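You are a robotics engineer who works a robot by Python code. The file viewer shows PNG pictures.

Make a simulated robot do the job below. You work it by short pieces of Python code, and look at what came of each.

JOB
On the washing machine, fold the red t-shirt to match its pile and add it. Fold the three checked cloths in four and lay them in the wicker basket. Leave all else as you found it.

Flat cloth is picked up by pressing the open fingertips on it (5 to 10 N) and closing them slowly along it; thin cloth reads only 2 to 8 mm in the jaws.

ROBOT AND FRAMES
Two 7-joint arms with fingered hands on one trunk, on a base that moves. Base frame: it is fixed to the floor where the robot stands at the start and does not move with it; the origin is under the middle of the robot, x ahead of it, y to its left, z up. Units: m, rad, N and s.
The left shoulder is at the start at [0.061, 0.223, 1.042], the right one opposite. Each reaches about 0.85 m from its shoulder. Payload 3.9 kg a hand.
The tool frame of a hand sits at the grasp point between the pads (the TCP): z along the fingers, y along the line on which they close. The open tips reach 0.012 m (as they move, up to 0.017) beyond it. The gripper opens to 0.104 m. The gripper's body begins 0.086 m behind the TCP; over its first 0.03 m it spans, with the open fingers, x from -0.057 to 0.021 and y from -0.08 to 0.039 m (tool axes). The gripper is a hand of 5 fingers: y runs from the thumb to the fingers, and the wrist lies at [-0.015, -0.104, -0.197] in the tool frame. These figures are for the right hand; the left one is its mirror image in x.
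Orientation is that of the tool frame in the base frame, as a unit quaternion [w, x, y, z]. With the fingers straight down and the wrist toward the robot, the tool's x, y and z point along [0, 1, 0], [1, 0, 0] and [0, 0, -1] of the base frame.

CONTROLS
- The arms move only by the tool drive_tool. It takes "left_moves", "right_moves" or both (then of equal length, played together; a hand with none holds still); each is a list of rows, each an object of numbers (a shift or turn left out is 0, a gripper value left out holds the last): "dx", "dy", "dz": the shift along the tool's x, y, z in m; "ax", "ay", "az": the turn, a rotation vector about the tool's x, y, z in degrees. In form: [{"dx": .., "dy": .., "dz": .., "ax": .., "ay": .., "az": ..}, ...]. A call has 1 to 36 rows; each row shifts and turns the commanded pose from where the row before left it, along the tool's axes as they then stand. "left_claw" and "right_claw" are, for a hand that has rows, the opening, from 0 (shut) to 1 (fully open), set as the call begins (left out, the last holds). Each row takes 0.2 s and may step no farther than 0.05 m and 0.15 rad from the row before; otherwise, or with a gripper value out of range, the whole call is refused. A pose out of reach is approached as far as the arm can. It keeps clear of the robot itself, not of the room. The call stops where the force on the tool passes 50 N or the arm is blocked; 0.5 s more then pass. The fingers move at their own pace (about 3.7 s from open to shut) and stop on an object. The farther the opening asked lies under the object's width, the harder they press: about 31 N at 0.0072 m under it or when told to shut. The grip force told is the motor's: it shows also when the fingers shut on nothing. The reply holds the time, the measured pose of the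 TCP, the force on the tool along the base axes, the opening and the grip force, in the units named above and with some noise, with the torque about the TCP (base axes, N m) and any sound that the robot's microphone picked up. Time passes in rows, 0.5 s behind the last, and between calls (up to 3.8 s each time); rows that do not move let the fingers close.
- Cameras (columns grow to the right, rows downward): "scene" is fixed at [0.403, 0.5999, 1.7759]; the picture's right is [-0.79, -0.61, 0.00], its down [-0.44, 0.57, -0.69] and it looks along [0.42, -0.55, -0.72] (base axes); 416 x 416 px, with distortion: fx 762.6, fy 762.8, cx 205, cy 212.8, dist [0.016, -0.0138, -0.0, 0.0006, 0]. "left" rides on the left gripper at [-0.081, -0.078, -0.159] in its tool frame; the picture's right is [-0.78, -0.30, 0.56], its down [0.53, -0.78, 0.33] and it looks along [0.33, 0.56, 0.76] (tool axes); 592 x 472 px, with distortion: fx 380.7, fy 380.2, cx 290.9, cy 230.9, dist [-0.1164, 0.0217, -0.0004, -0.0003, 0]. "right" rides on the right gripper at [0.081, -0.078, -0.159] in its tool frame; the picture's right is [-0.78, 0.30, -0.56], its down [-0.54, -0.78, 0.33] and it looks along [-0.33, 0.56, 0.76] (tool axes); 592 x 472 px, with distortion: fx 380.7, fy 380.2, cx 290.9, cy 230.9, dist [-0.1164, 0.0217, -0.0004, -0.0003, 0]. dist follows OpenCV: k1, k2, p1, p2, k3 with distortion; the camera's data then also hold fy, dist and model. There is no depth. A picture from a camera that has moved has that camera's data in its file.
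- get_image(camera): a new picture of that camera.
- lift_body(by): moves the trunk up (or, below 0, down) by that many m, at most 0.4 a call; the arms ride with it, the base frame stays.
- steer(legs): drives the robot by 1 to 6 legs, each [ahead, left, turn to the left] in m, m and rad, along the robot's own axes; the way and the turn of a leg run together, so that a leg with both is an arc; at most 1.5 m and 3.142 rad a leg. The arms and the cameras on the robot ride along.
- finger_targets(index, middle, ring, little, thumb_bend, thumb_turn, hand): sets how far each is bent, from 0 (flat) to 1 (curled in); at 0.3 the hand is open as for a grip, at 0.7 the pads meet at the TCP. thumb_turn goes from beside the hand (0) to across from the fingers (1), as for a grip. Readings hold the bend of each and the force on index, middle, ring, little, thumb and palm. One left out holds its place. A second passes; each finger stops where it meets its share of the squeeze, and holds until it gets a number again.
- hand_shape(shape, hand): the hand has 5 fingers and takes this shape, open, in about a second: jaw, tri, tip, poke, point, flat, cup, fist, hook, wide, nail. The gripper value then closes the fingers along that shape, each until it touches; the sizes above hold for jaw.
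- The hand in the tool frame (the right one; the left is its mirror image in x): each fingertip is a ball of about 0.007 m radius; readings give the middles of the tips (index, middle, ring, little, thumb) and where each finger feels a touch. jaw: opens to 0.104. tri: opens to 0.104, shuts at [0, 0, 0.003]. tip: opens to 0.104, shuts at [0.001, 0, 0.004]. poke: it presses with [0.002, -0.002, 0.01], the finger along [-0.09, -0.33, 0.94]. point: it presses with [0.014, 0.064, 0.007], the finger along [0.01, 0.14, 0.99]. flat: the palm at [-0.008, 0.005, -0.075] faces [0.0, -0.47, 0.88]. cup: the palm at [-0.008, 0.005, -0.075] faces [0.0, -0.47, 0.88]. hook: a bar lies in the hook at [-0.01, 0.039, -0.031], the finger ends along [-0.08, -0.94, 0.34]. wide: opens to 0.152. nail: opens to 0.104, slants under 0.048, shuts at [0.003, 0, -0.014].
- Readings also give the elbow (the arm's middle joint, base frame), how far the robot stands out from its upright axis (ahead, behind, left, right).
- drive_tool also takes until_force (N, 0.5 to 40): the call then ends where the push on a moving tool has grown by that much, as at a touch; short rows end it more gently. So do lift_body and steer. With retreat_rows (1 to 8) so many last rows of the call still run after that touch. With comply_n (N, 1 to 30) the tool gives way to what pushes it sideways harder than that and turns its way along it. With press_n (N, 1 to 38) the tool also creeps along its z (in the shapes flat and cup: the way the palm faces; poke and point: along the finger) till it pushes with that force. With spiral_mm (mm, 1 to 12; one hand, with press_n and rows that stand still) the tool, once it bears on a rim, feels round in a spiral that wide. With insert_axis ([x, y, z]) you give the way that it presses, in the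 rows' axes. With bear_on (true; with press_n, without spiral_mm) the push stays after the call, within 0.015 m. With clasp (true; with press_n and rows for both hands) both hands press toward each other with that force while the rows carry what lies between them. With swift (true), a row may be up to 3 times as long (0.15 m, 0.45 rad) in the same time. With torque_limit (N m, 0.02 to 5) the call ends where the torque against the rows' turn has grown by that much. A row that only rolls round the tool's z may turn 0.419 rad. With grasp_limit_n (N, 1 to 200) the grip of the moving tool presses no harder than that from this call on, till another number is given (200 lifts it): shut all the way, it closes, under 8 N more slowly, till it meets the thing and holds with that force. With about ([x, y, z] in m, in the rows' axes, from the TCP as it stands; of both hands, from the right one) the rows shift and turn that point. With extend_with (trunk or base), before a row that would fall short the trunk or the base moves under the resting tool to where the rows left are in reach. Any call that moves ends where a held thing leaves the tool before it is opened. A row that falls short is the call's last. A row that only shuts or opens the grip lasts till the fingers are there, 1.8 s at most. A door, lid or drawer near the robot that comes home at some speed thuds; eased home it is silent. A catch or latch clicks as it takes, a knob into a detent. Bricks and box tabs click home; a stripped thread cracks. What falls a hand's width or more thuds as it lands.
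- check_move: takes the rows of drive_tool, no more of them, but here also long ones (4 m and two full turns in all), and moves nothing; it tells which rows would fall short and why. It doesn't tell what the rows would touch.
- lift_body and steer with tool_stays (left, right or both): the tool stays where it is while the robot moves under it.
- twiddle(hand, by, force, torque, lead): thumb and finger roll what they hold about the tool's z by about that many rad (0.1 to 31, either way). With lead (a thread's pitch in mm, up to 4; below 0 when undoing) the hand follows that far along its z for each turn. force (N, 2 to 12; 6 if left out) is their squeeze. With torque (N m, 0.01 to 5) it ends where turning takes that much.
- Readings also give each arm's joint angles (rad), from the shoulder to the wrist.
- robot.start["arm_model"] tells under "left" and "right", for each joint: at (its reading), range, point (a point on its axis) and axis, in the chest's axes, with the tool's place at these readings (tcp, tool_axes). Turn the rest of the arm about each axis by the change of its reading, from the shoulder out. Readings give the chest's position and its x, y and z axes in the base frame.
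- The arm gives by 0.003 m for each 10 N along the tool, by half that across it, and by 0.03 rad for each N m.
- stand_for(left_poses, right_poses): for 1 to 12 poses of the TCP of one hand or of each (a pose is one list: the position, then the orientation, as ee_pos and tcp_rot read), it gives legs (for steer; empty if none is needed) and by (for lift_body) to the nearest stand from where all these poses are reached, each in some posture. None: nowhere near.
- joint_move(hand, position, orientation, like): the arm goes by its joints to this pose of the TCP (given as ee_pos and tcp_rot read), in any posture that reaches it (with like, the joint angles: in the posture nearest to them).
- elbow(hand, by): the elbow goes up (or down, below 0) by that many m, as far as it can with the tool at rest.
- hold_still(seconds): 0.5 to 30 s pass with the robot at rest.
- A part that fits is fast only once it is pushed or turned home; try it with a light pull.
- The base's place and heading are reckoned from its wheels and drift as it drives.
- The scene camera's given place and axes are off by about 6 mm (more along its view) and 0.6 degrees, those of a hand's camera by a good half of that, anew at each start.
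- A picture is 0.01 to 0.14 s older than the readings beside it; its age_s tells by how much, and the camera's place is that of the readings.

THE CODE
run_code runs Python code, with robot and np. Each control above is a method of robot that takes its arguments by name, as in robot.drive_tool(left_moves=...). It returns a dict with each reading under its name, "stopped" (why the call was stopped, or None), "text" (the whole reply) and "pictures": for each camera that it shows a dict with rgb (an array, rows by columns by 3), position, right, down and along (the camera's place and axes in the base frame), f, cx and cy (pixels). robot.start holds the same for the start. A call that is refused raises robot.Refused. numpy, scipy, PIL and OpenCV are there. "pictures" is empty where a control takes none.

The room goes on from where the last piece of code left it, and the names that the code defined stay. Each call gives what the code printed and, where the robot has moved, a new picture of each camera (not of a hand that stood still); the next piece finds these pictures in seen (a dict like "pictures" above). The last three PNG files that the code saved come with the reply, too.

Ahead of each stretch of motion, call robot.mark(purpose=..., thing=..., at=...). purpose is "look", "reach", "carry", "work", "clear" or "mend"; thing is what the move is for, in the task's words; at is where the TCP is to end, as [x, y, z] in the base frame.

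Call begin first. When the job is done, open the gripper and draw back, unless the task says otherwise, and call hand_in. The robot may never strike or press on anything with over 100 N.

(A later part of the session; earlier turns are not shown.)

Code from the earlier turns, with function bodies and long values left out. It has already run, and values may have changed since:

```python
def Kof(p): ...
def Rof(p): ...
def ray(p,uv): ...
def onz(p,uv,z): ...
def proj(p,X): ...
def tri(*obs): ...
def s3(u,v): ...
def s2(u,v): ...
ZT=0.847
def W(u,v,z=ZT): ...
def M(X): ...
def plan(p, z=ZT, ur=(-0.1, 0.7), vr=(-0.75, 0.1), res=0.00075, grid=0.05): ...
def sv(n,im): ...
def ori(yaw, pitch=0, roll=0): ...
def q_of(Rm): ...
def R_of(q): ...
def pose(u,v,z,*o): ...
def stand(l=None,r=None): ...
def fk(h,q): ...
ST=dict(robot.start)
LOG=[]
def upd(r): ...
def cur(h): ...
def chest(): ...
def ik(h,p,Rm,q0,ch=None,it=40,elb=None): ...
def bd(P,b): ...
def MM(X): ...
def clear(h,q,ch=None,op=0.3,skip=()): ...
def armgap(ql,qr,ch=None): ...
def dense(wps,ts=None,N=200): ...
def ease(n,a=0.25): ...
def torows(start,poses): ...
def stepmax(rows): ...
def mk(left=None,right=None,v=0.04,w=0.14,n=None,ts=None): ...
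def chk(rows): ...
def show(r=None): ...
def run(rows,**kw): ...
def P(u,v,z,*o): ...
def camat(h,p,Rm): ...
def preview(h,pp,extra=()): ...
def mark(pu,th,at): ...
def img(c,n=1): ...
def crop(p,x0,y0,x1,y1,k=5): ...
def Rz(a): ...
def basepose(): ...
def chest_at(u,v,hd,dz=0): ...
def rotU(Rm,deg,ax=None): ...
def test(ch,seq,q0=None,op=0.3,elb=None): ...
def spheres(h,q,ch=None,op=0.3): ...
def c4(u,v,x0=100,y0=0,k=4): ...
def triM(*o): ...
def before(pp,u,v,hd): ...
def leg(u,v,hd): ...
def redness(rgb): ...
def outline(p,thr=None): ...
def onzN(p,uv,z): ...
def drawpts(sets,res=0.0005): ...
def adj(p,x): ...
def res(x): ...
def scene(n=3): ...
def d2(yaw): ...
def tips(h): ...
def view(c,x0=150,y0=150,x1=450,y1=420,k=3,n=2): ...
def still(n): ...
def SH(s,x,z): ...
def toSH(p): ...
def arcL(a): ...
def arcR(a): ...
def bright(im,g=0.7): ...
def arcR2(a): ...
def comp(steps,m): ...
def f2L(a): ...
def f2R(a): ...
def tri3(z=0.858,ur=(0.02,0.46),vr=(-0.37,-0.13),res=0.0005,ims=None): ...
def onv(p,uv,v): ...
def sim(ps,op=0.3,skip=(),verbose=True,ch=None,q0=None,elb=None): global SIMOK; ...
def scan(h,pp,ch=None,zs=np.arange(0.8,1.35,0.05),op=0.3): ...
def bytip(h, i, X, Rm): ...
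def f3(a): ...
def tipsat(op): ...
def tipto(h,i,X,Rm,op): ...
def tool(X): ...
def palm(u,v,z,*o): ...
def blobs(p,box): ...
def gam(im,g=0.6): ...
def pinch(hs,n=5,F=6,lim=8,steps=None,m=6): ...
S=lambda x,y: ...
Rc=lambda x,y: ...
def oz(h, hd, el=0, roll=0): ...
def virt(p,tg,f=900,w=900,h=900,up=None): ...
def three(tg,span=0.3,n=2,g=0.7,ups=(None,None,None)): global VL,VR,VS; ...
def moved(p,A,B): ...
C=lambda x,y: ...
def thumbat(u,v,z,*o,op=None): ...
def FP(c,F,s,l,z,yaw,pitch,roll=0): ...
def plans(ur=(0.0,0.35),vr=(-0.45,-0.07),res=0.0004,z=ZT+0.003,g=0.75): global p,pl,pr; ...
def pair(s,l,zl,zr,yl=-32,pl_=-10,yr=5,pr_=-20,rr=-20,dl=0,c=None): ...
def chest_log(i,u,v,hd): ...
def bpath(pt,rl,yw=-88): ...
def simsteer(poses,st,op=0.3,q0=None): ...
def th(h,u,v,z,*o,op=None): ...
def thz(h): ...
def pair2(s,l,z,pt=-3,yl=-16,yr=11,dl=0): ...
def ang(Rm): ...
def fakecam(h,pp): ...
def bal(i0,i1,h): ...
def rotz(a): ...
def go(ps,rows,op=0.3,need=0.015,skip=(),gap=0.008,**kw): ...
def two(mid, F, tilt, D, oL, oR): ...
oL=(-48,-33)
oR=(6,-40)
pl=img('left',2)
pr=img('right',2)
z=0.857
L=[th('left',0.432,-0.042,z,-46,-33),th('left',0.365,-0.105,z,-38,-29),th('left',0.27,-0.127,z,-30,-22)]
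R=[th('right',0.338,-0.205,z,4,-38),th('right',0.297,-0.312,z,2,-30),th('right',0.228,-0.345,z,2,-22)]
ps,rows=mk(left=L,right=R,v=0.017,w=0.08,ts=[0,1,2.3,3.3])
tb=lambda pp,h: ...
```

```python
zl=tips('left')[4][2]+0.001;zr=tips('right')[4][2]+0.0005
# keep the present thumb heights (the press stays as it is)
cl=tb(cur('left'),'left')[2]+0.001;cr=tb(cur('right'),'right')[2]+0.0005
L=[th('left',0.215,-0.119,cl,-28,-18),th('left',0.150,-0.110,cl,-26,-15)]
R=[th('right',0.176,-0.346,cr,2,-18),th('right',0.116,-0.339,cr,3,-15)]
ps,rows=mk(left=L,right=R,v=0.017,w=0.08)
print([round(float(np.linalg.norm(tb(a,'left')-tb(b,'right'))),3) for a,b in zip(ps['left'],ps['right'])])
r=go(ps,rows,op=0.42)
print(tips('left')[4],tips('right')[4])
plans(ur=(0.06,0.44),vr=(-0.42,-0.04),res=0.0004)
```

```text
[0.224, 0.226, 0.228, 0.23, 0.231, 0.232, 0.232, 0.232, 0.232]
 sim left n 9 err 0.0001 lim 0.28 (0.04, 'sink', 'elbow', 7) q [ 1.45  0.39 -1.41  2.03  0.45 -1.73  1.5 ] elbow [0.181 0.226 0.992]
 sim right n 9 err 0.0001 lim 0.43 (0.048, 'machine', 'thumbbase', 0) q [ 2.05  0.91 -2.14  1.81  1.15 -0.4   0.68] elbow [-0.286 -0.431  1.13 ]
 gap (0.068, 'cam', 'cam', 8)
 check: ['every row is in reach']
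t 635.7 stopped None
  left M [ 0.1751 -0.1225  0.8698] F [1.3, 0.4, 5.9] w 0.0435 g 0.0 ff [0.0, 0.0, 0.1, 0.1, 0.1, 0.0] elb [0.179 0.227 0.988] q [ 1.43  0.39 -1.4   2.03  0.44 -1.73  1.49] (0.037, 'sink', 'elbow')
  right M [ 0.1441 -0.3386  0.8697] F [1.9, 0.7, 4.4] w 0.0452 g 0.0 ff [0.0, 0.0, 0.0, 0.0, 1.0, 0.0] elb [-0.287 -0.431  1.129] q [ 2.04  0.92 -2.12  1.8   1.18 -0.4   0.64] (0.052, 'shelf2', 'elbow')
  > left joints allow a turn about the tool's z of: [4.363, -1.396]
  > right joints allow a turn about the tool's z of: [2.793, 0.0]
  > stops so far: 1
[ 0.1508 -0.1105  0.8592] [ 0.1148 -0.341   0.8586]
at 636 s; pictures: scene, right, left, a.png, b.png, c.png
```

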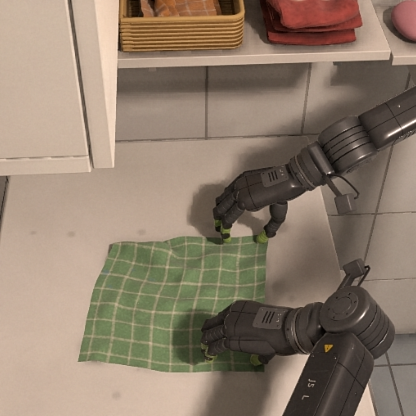

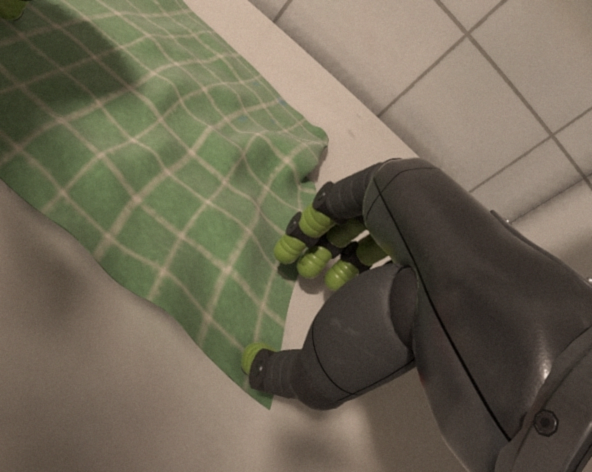

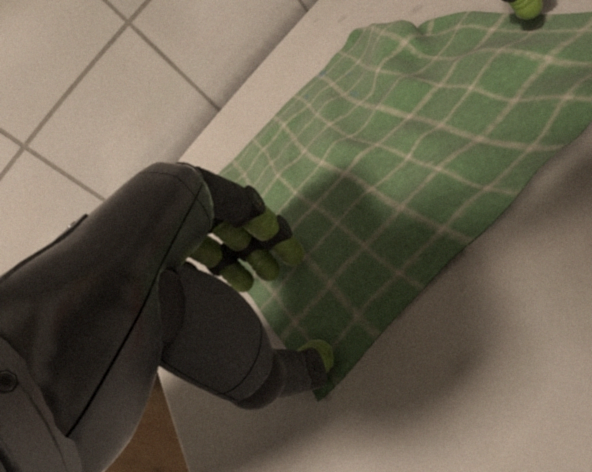

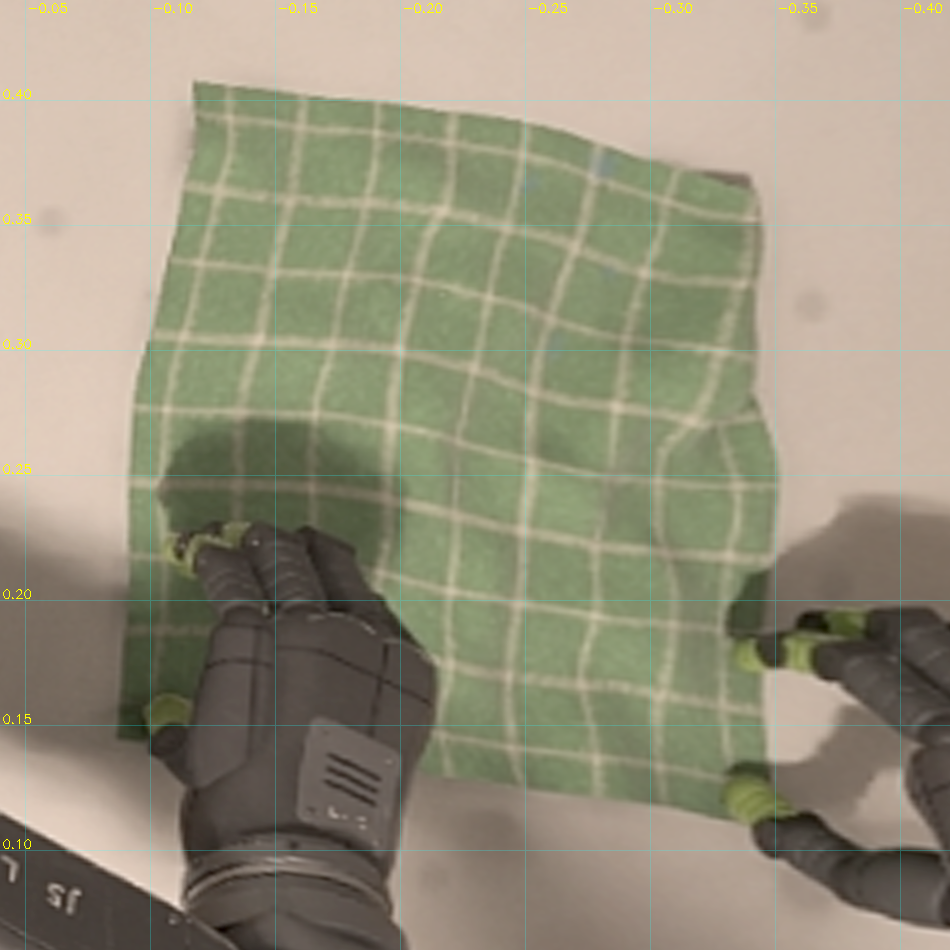

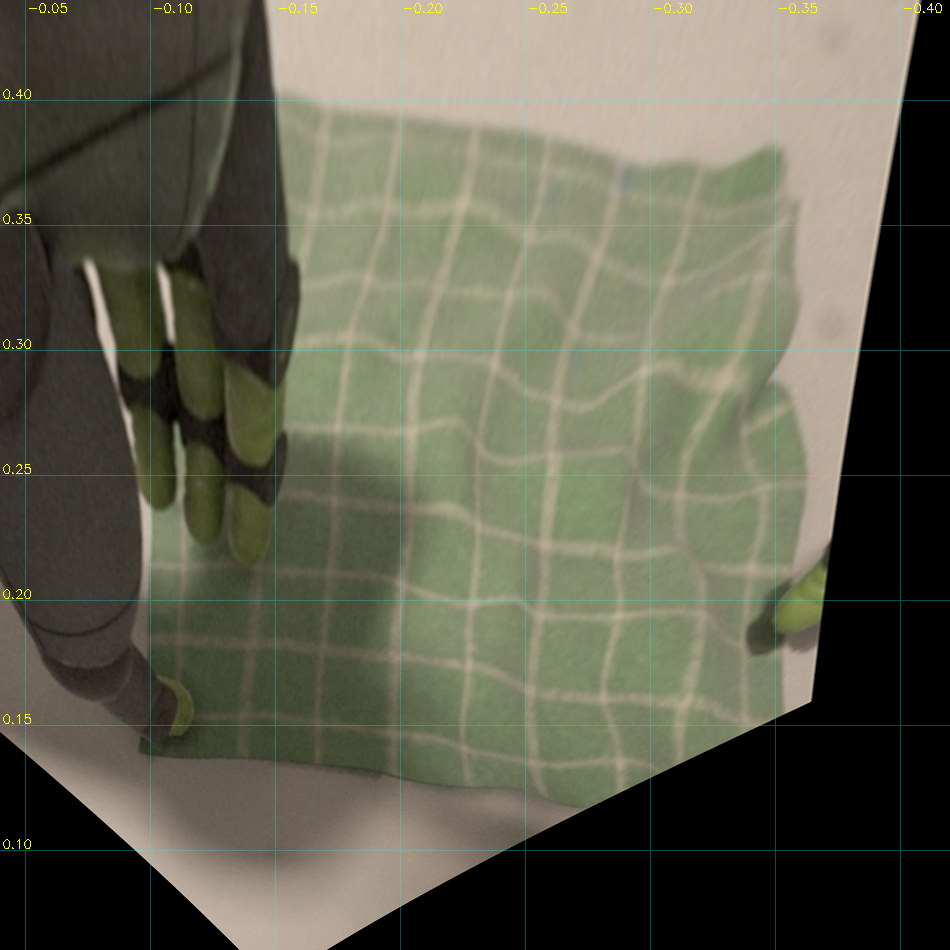

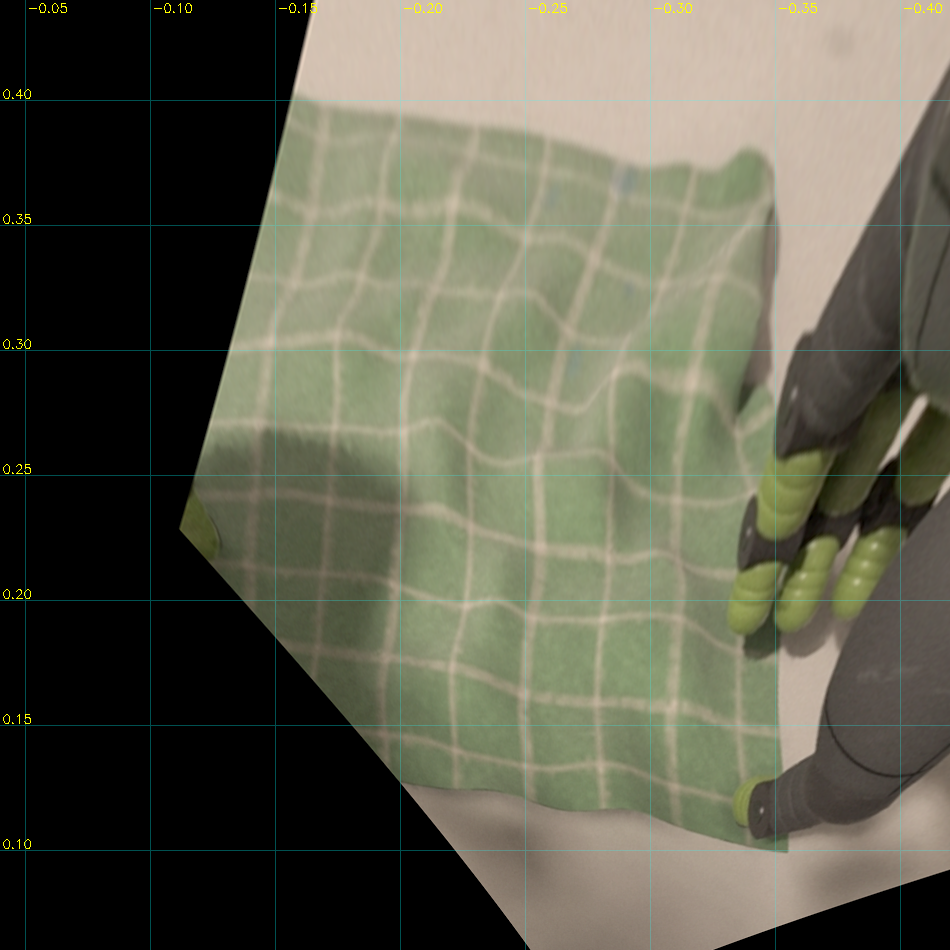

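```python
import inspect
print(cur('left'),cur('right'))
plans(ur=(-0.05,0.55),vr=(-0.55,0.05))
```

```text
(array([0.7387, 0.0805, 0.8698]), array([[-0.2515,  0.934 ,  0.2536],
       [ 0.9679,  0.2437,  0.0622],
       [-0.0037,  0.2611, -0.9653]])) (array([ 0.8555, -0.1039,  0.8697]), array([[-0.6943,  0.6964,  0.1817],
       [ 0.7197,  0.6708,  0.1791],
       [ 0.0029,  0.2551, -0.9669]]))
at 636 s; pictures: a.png, b.png, c.png
```

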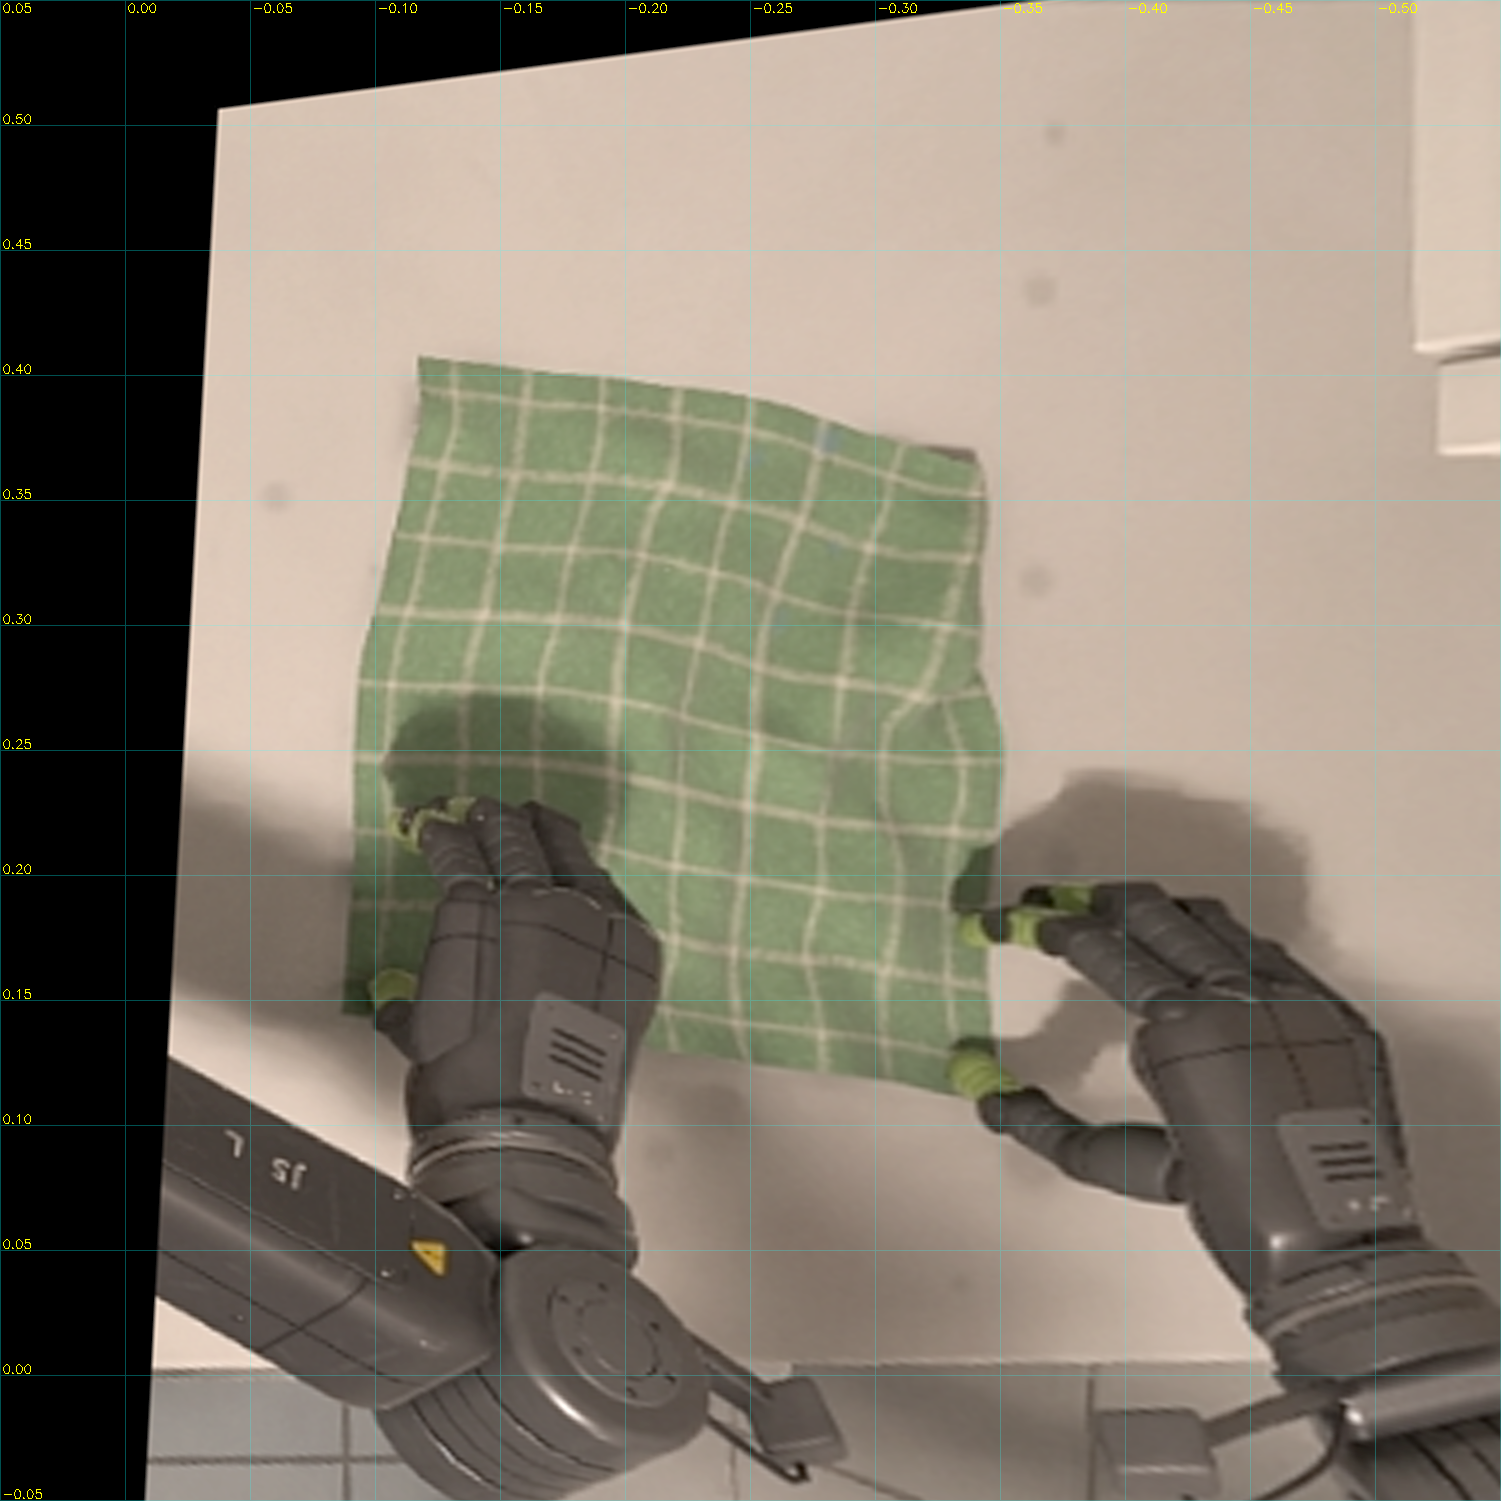

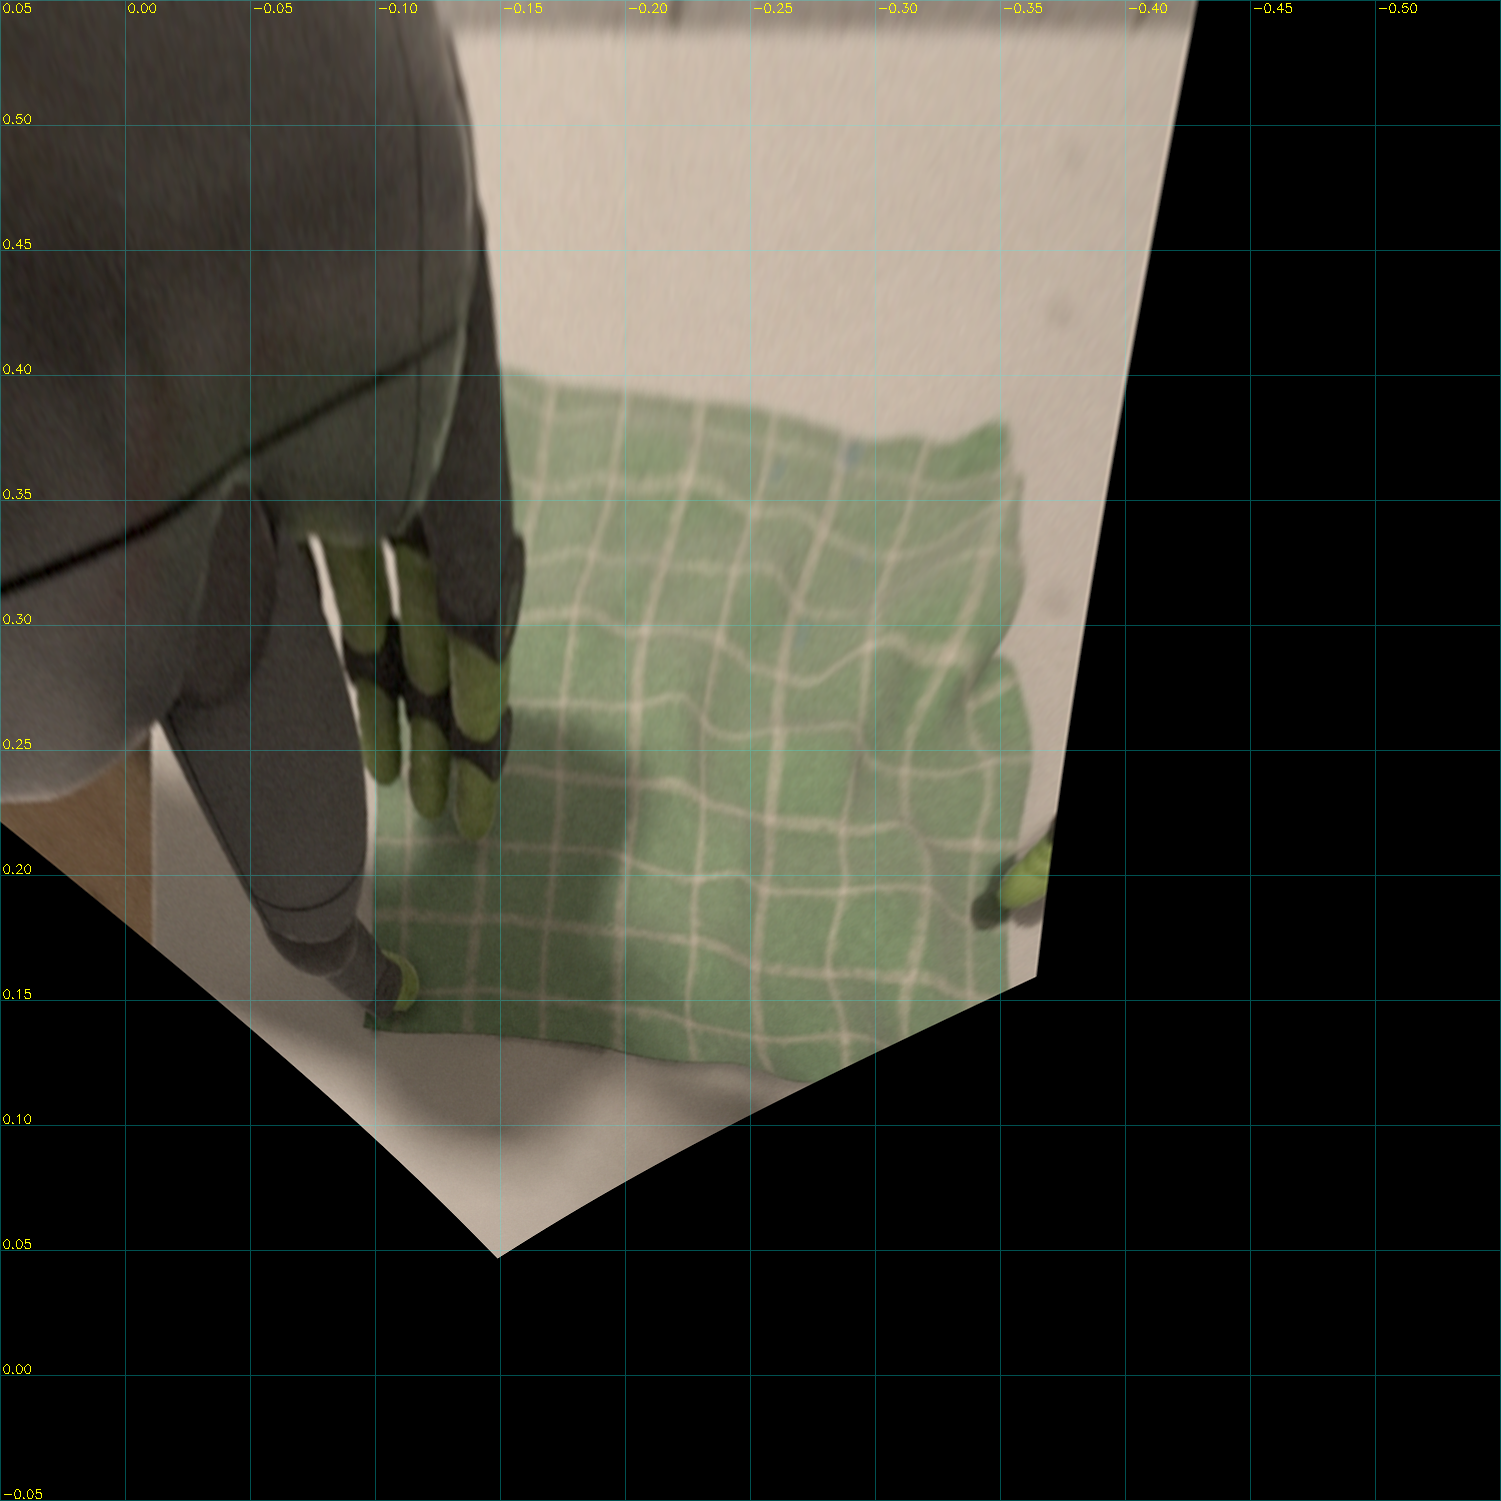

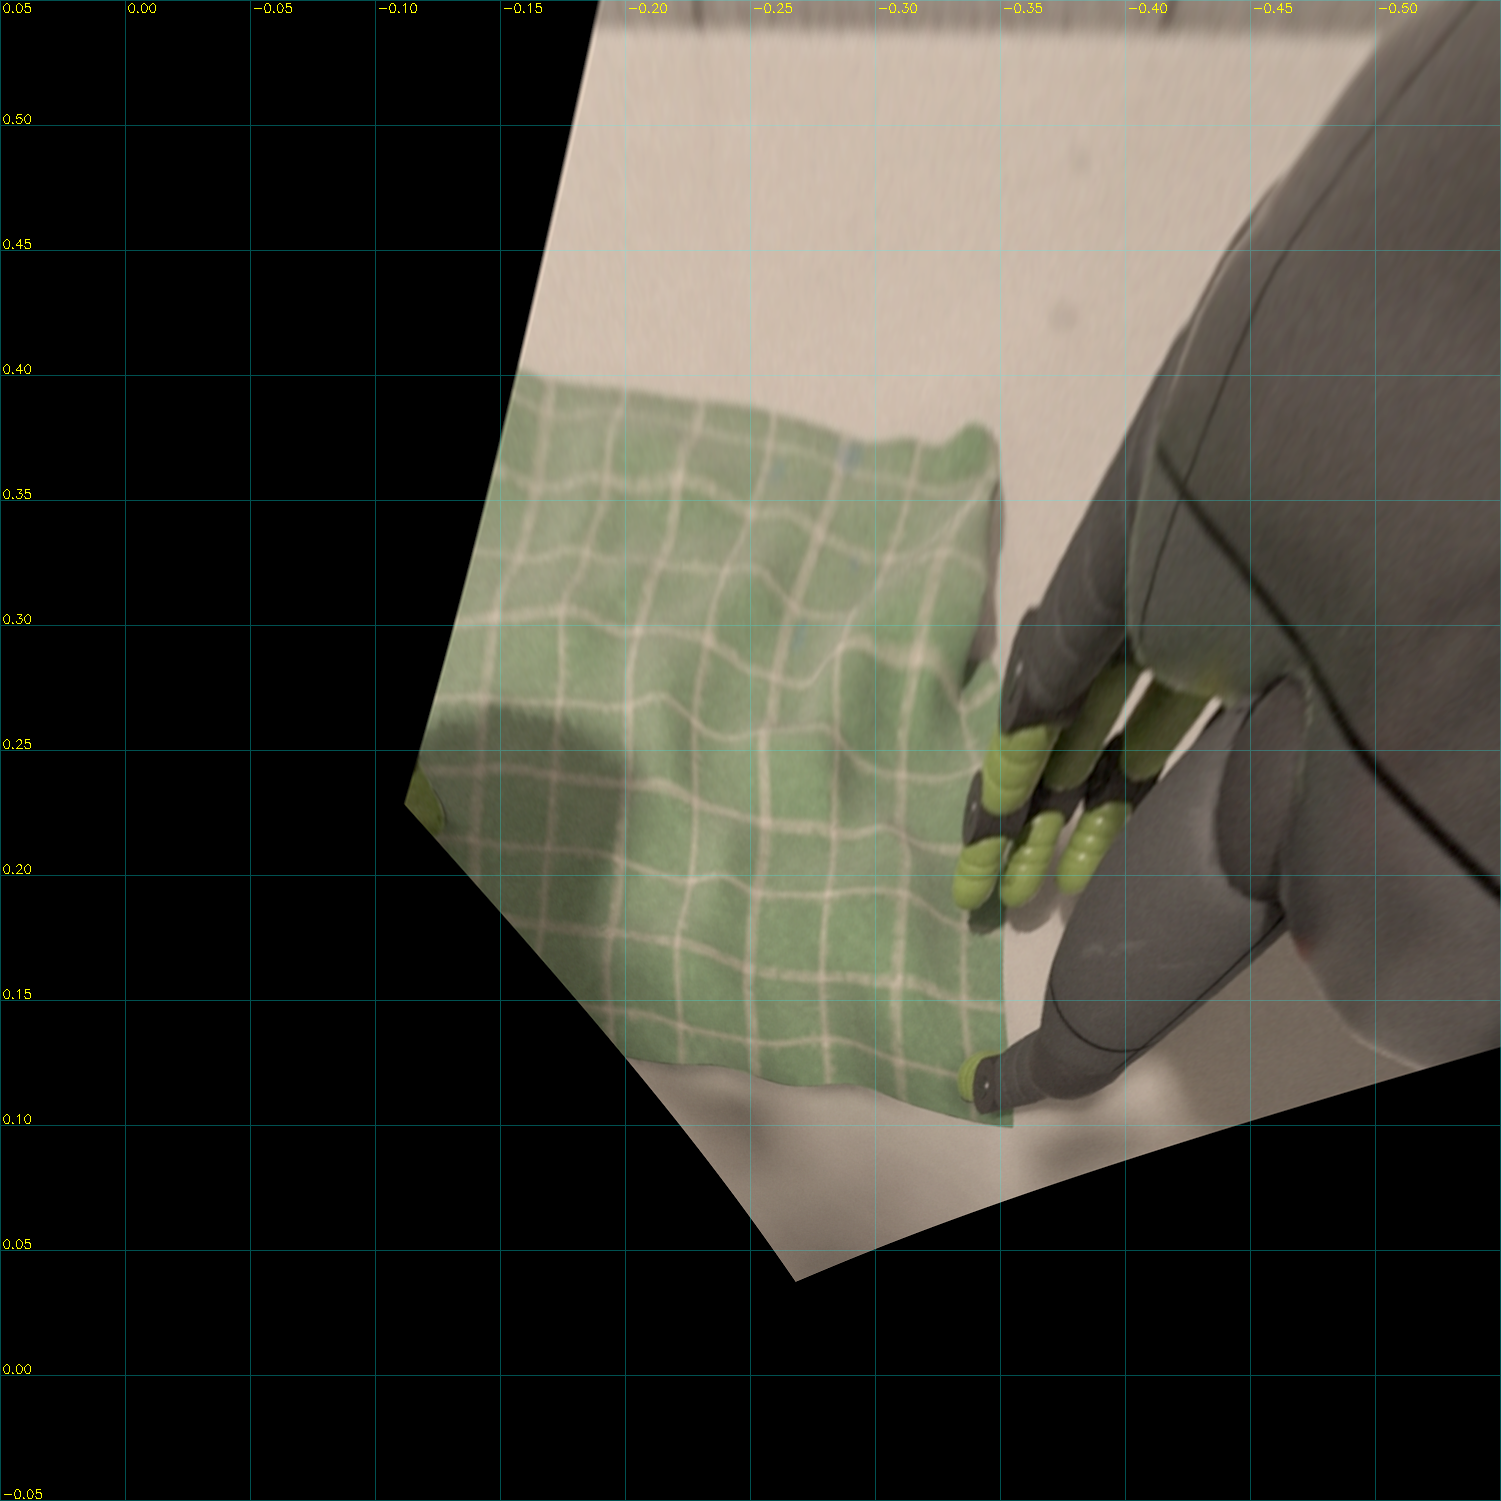

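```python
three(W(0.28,-0.33,0.855),span=0.24,n=3)
print(len(LOG))
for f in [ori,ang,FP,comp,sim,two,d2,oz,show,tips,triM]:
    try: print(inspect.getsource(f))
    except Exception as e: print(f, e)
def hist(i0,i1):
    for i in range(i0,i1):
        r=LOG[i]
        s='%d t%.0f '%(i,r.get('time',0))
        for h in('left','right'):
            if h+'_ee_pos' in r:
                ft=np.array(r[h+'_fingertips']) if h+'_fingertips' in r else None
                s+='| %s %s %s Fz%.1f gap %.4f '%(h[0],np.round(M(np.array(r[h+'_ee_pos'])),4),np.round(ang(R_of(r[h+'_tcp_rot'])),0),r[h+'_wrist_force'][2],ft[0,1]-ft[4,1] if ft is not None else 0)
        print(s)
print(LOG[-1].keys())
```

```text
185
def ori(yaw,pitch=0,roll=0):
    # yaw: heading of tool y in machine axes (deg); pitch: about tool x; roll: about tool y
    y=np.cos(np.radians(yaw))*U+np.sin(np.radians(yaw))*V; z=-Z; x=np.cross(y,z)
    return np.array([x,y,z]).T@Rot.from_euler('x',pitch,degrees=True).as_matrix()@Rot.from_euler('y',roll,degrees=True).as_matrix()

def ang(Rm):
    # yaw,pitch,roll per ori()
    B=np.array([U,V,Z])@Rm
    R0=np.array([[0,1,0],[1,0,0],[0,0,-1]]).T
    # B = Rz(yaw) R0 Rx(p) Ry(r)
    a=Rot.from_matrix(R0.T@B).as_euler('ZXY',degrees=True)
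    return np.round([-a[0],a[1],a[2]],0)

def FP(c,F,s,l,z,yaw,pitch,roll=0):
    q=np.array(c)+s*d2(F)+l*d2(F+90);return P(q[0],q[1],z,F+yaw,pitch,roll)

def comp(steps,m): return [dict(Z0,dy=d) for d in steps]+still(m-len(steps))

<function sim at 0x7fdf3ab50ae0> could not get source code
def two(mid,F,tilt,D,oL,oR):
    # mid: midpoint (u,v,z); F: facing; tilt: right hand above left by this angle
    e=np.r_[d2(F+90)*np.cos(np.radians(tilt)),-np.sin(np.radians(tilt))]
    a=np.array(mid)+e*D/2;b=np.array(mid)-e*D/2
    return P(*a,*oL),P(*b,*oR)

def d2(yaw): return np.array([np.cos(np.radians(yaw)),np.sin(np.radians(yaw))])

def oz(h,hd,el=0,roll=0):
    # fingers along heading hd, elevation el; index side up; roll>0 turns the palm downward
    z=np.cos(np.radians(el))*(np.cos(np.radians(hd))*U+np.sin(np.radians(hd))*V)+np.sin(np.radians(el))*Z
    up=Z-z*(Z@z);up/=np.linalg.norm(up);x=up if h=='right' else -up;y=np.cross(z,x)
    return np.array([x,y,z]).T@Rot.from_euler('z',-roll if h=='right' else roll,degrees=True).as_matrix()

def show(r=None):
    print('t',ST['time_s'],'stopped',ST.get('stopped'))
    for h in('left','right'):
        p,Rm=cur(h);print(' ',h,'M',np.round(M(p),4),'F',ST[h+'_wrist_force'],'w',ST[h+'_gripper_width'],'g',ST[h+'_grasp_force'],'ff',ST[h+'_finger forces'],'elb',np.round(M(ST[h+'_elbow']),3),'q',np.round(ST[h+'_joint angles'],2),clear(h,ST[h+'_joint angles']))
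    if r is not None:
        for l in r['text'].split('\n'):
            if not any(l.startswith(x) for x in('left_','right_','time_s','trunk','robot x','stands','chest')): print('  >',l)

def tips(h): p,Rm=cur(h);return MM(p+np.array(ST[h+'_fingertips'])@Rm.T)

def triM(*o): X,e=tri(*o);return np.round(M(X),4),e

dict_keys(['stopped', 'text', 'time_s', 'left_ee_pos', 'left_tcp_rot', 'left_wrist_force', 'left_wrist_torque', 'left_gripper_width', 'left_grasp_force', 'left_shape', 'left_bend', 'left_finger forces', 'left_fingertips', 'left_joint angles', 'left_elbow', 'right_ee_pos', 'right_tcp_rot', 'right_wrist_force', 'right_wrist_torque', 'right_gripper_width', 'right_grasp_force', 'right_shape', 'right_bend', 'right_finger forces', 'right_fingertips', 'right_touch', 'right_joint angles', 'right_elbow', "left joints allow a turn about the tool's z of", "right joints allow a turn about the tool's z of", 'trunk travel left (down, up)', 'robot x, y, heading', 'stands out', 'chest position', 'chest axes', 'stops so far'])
at 636 s; pictures: a.png, b.png, c.png
```

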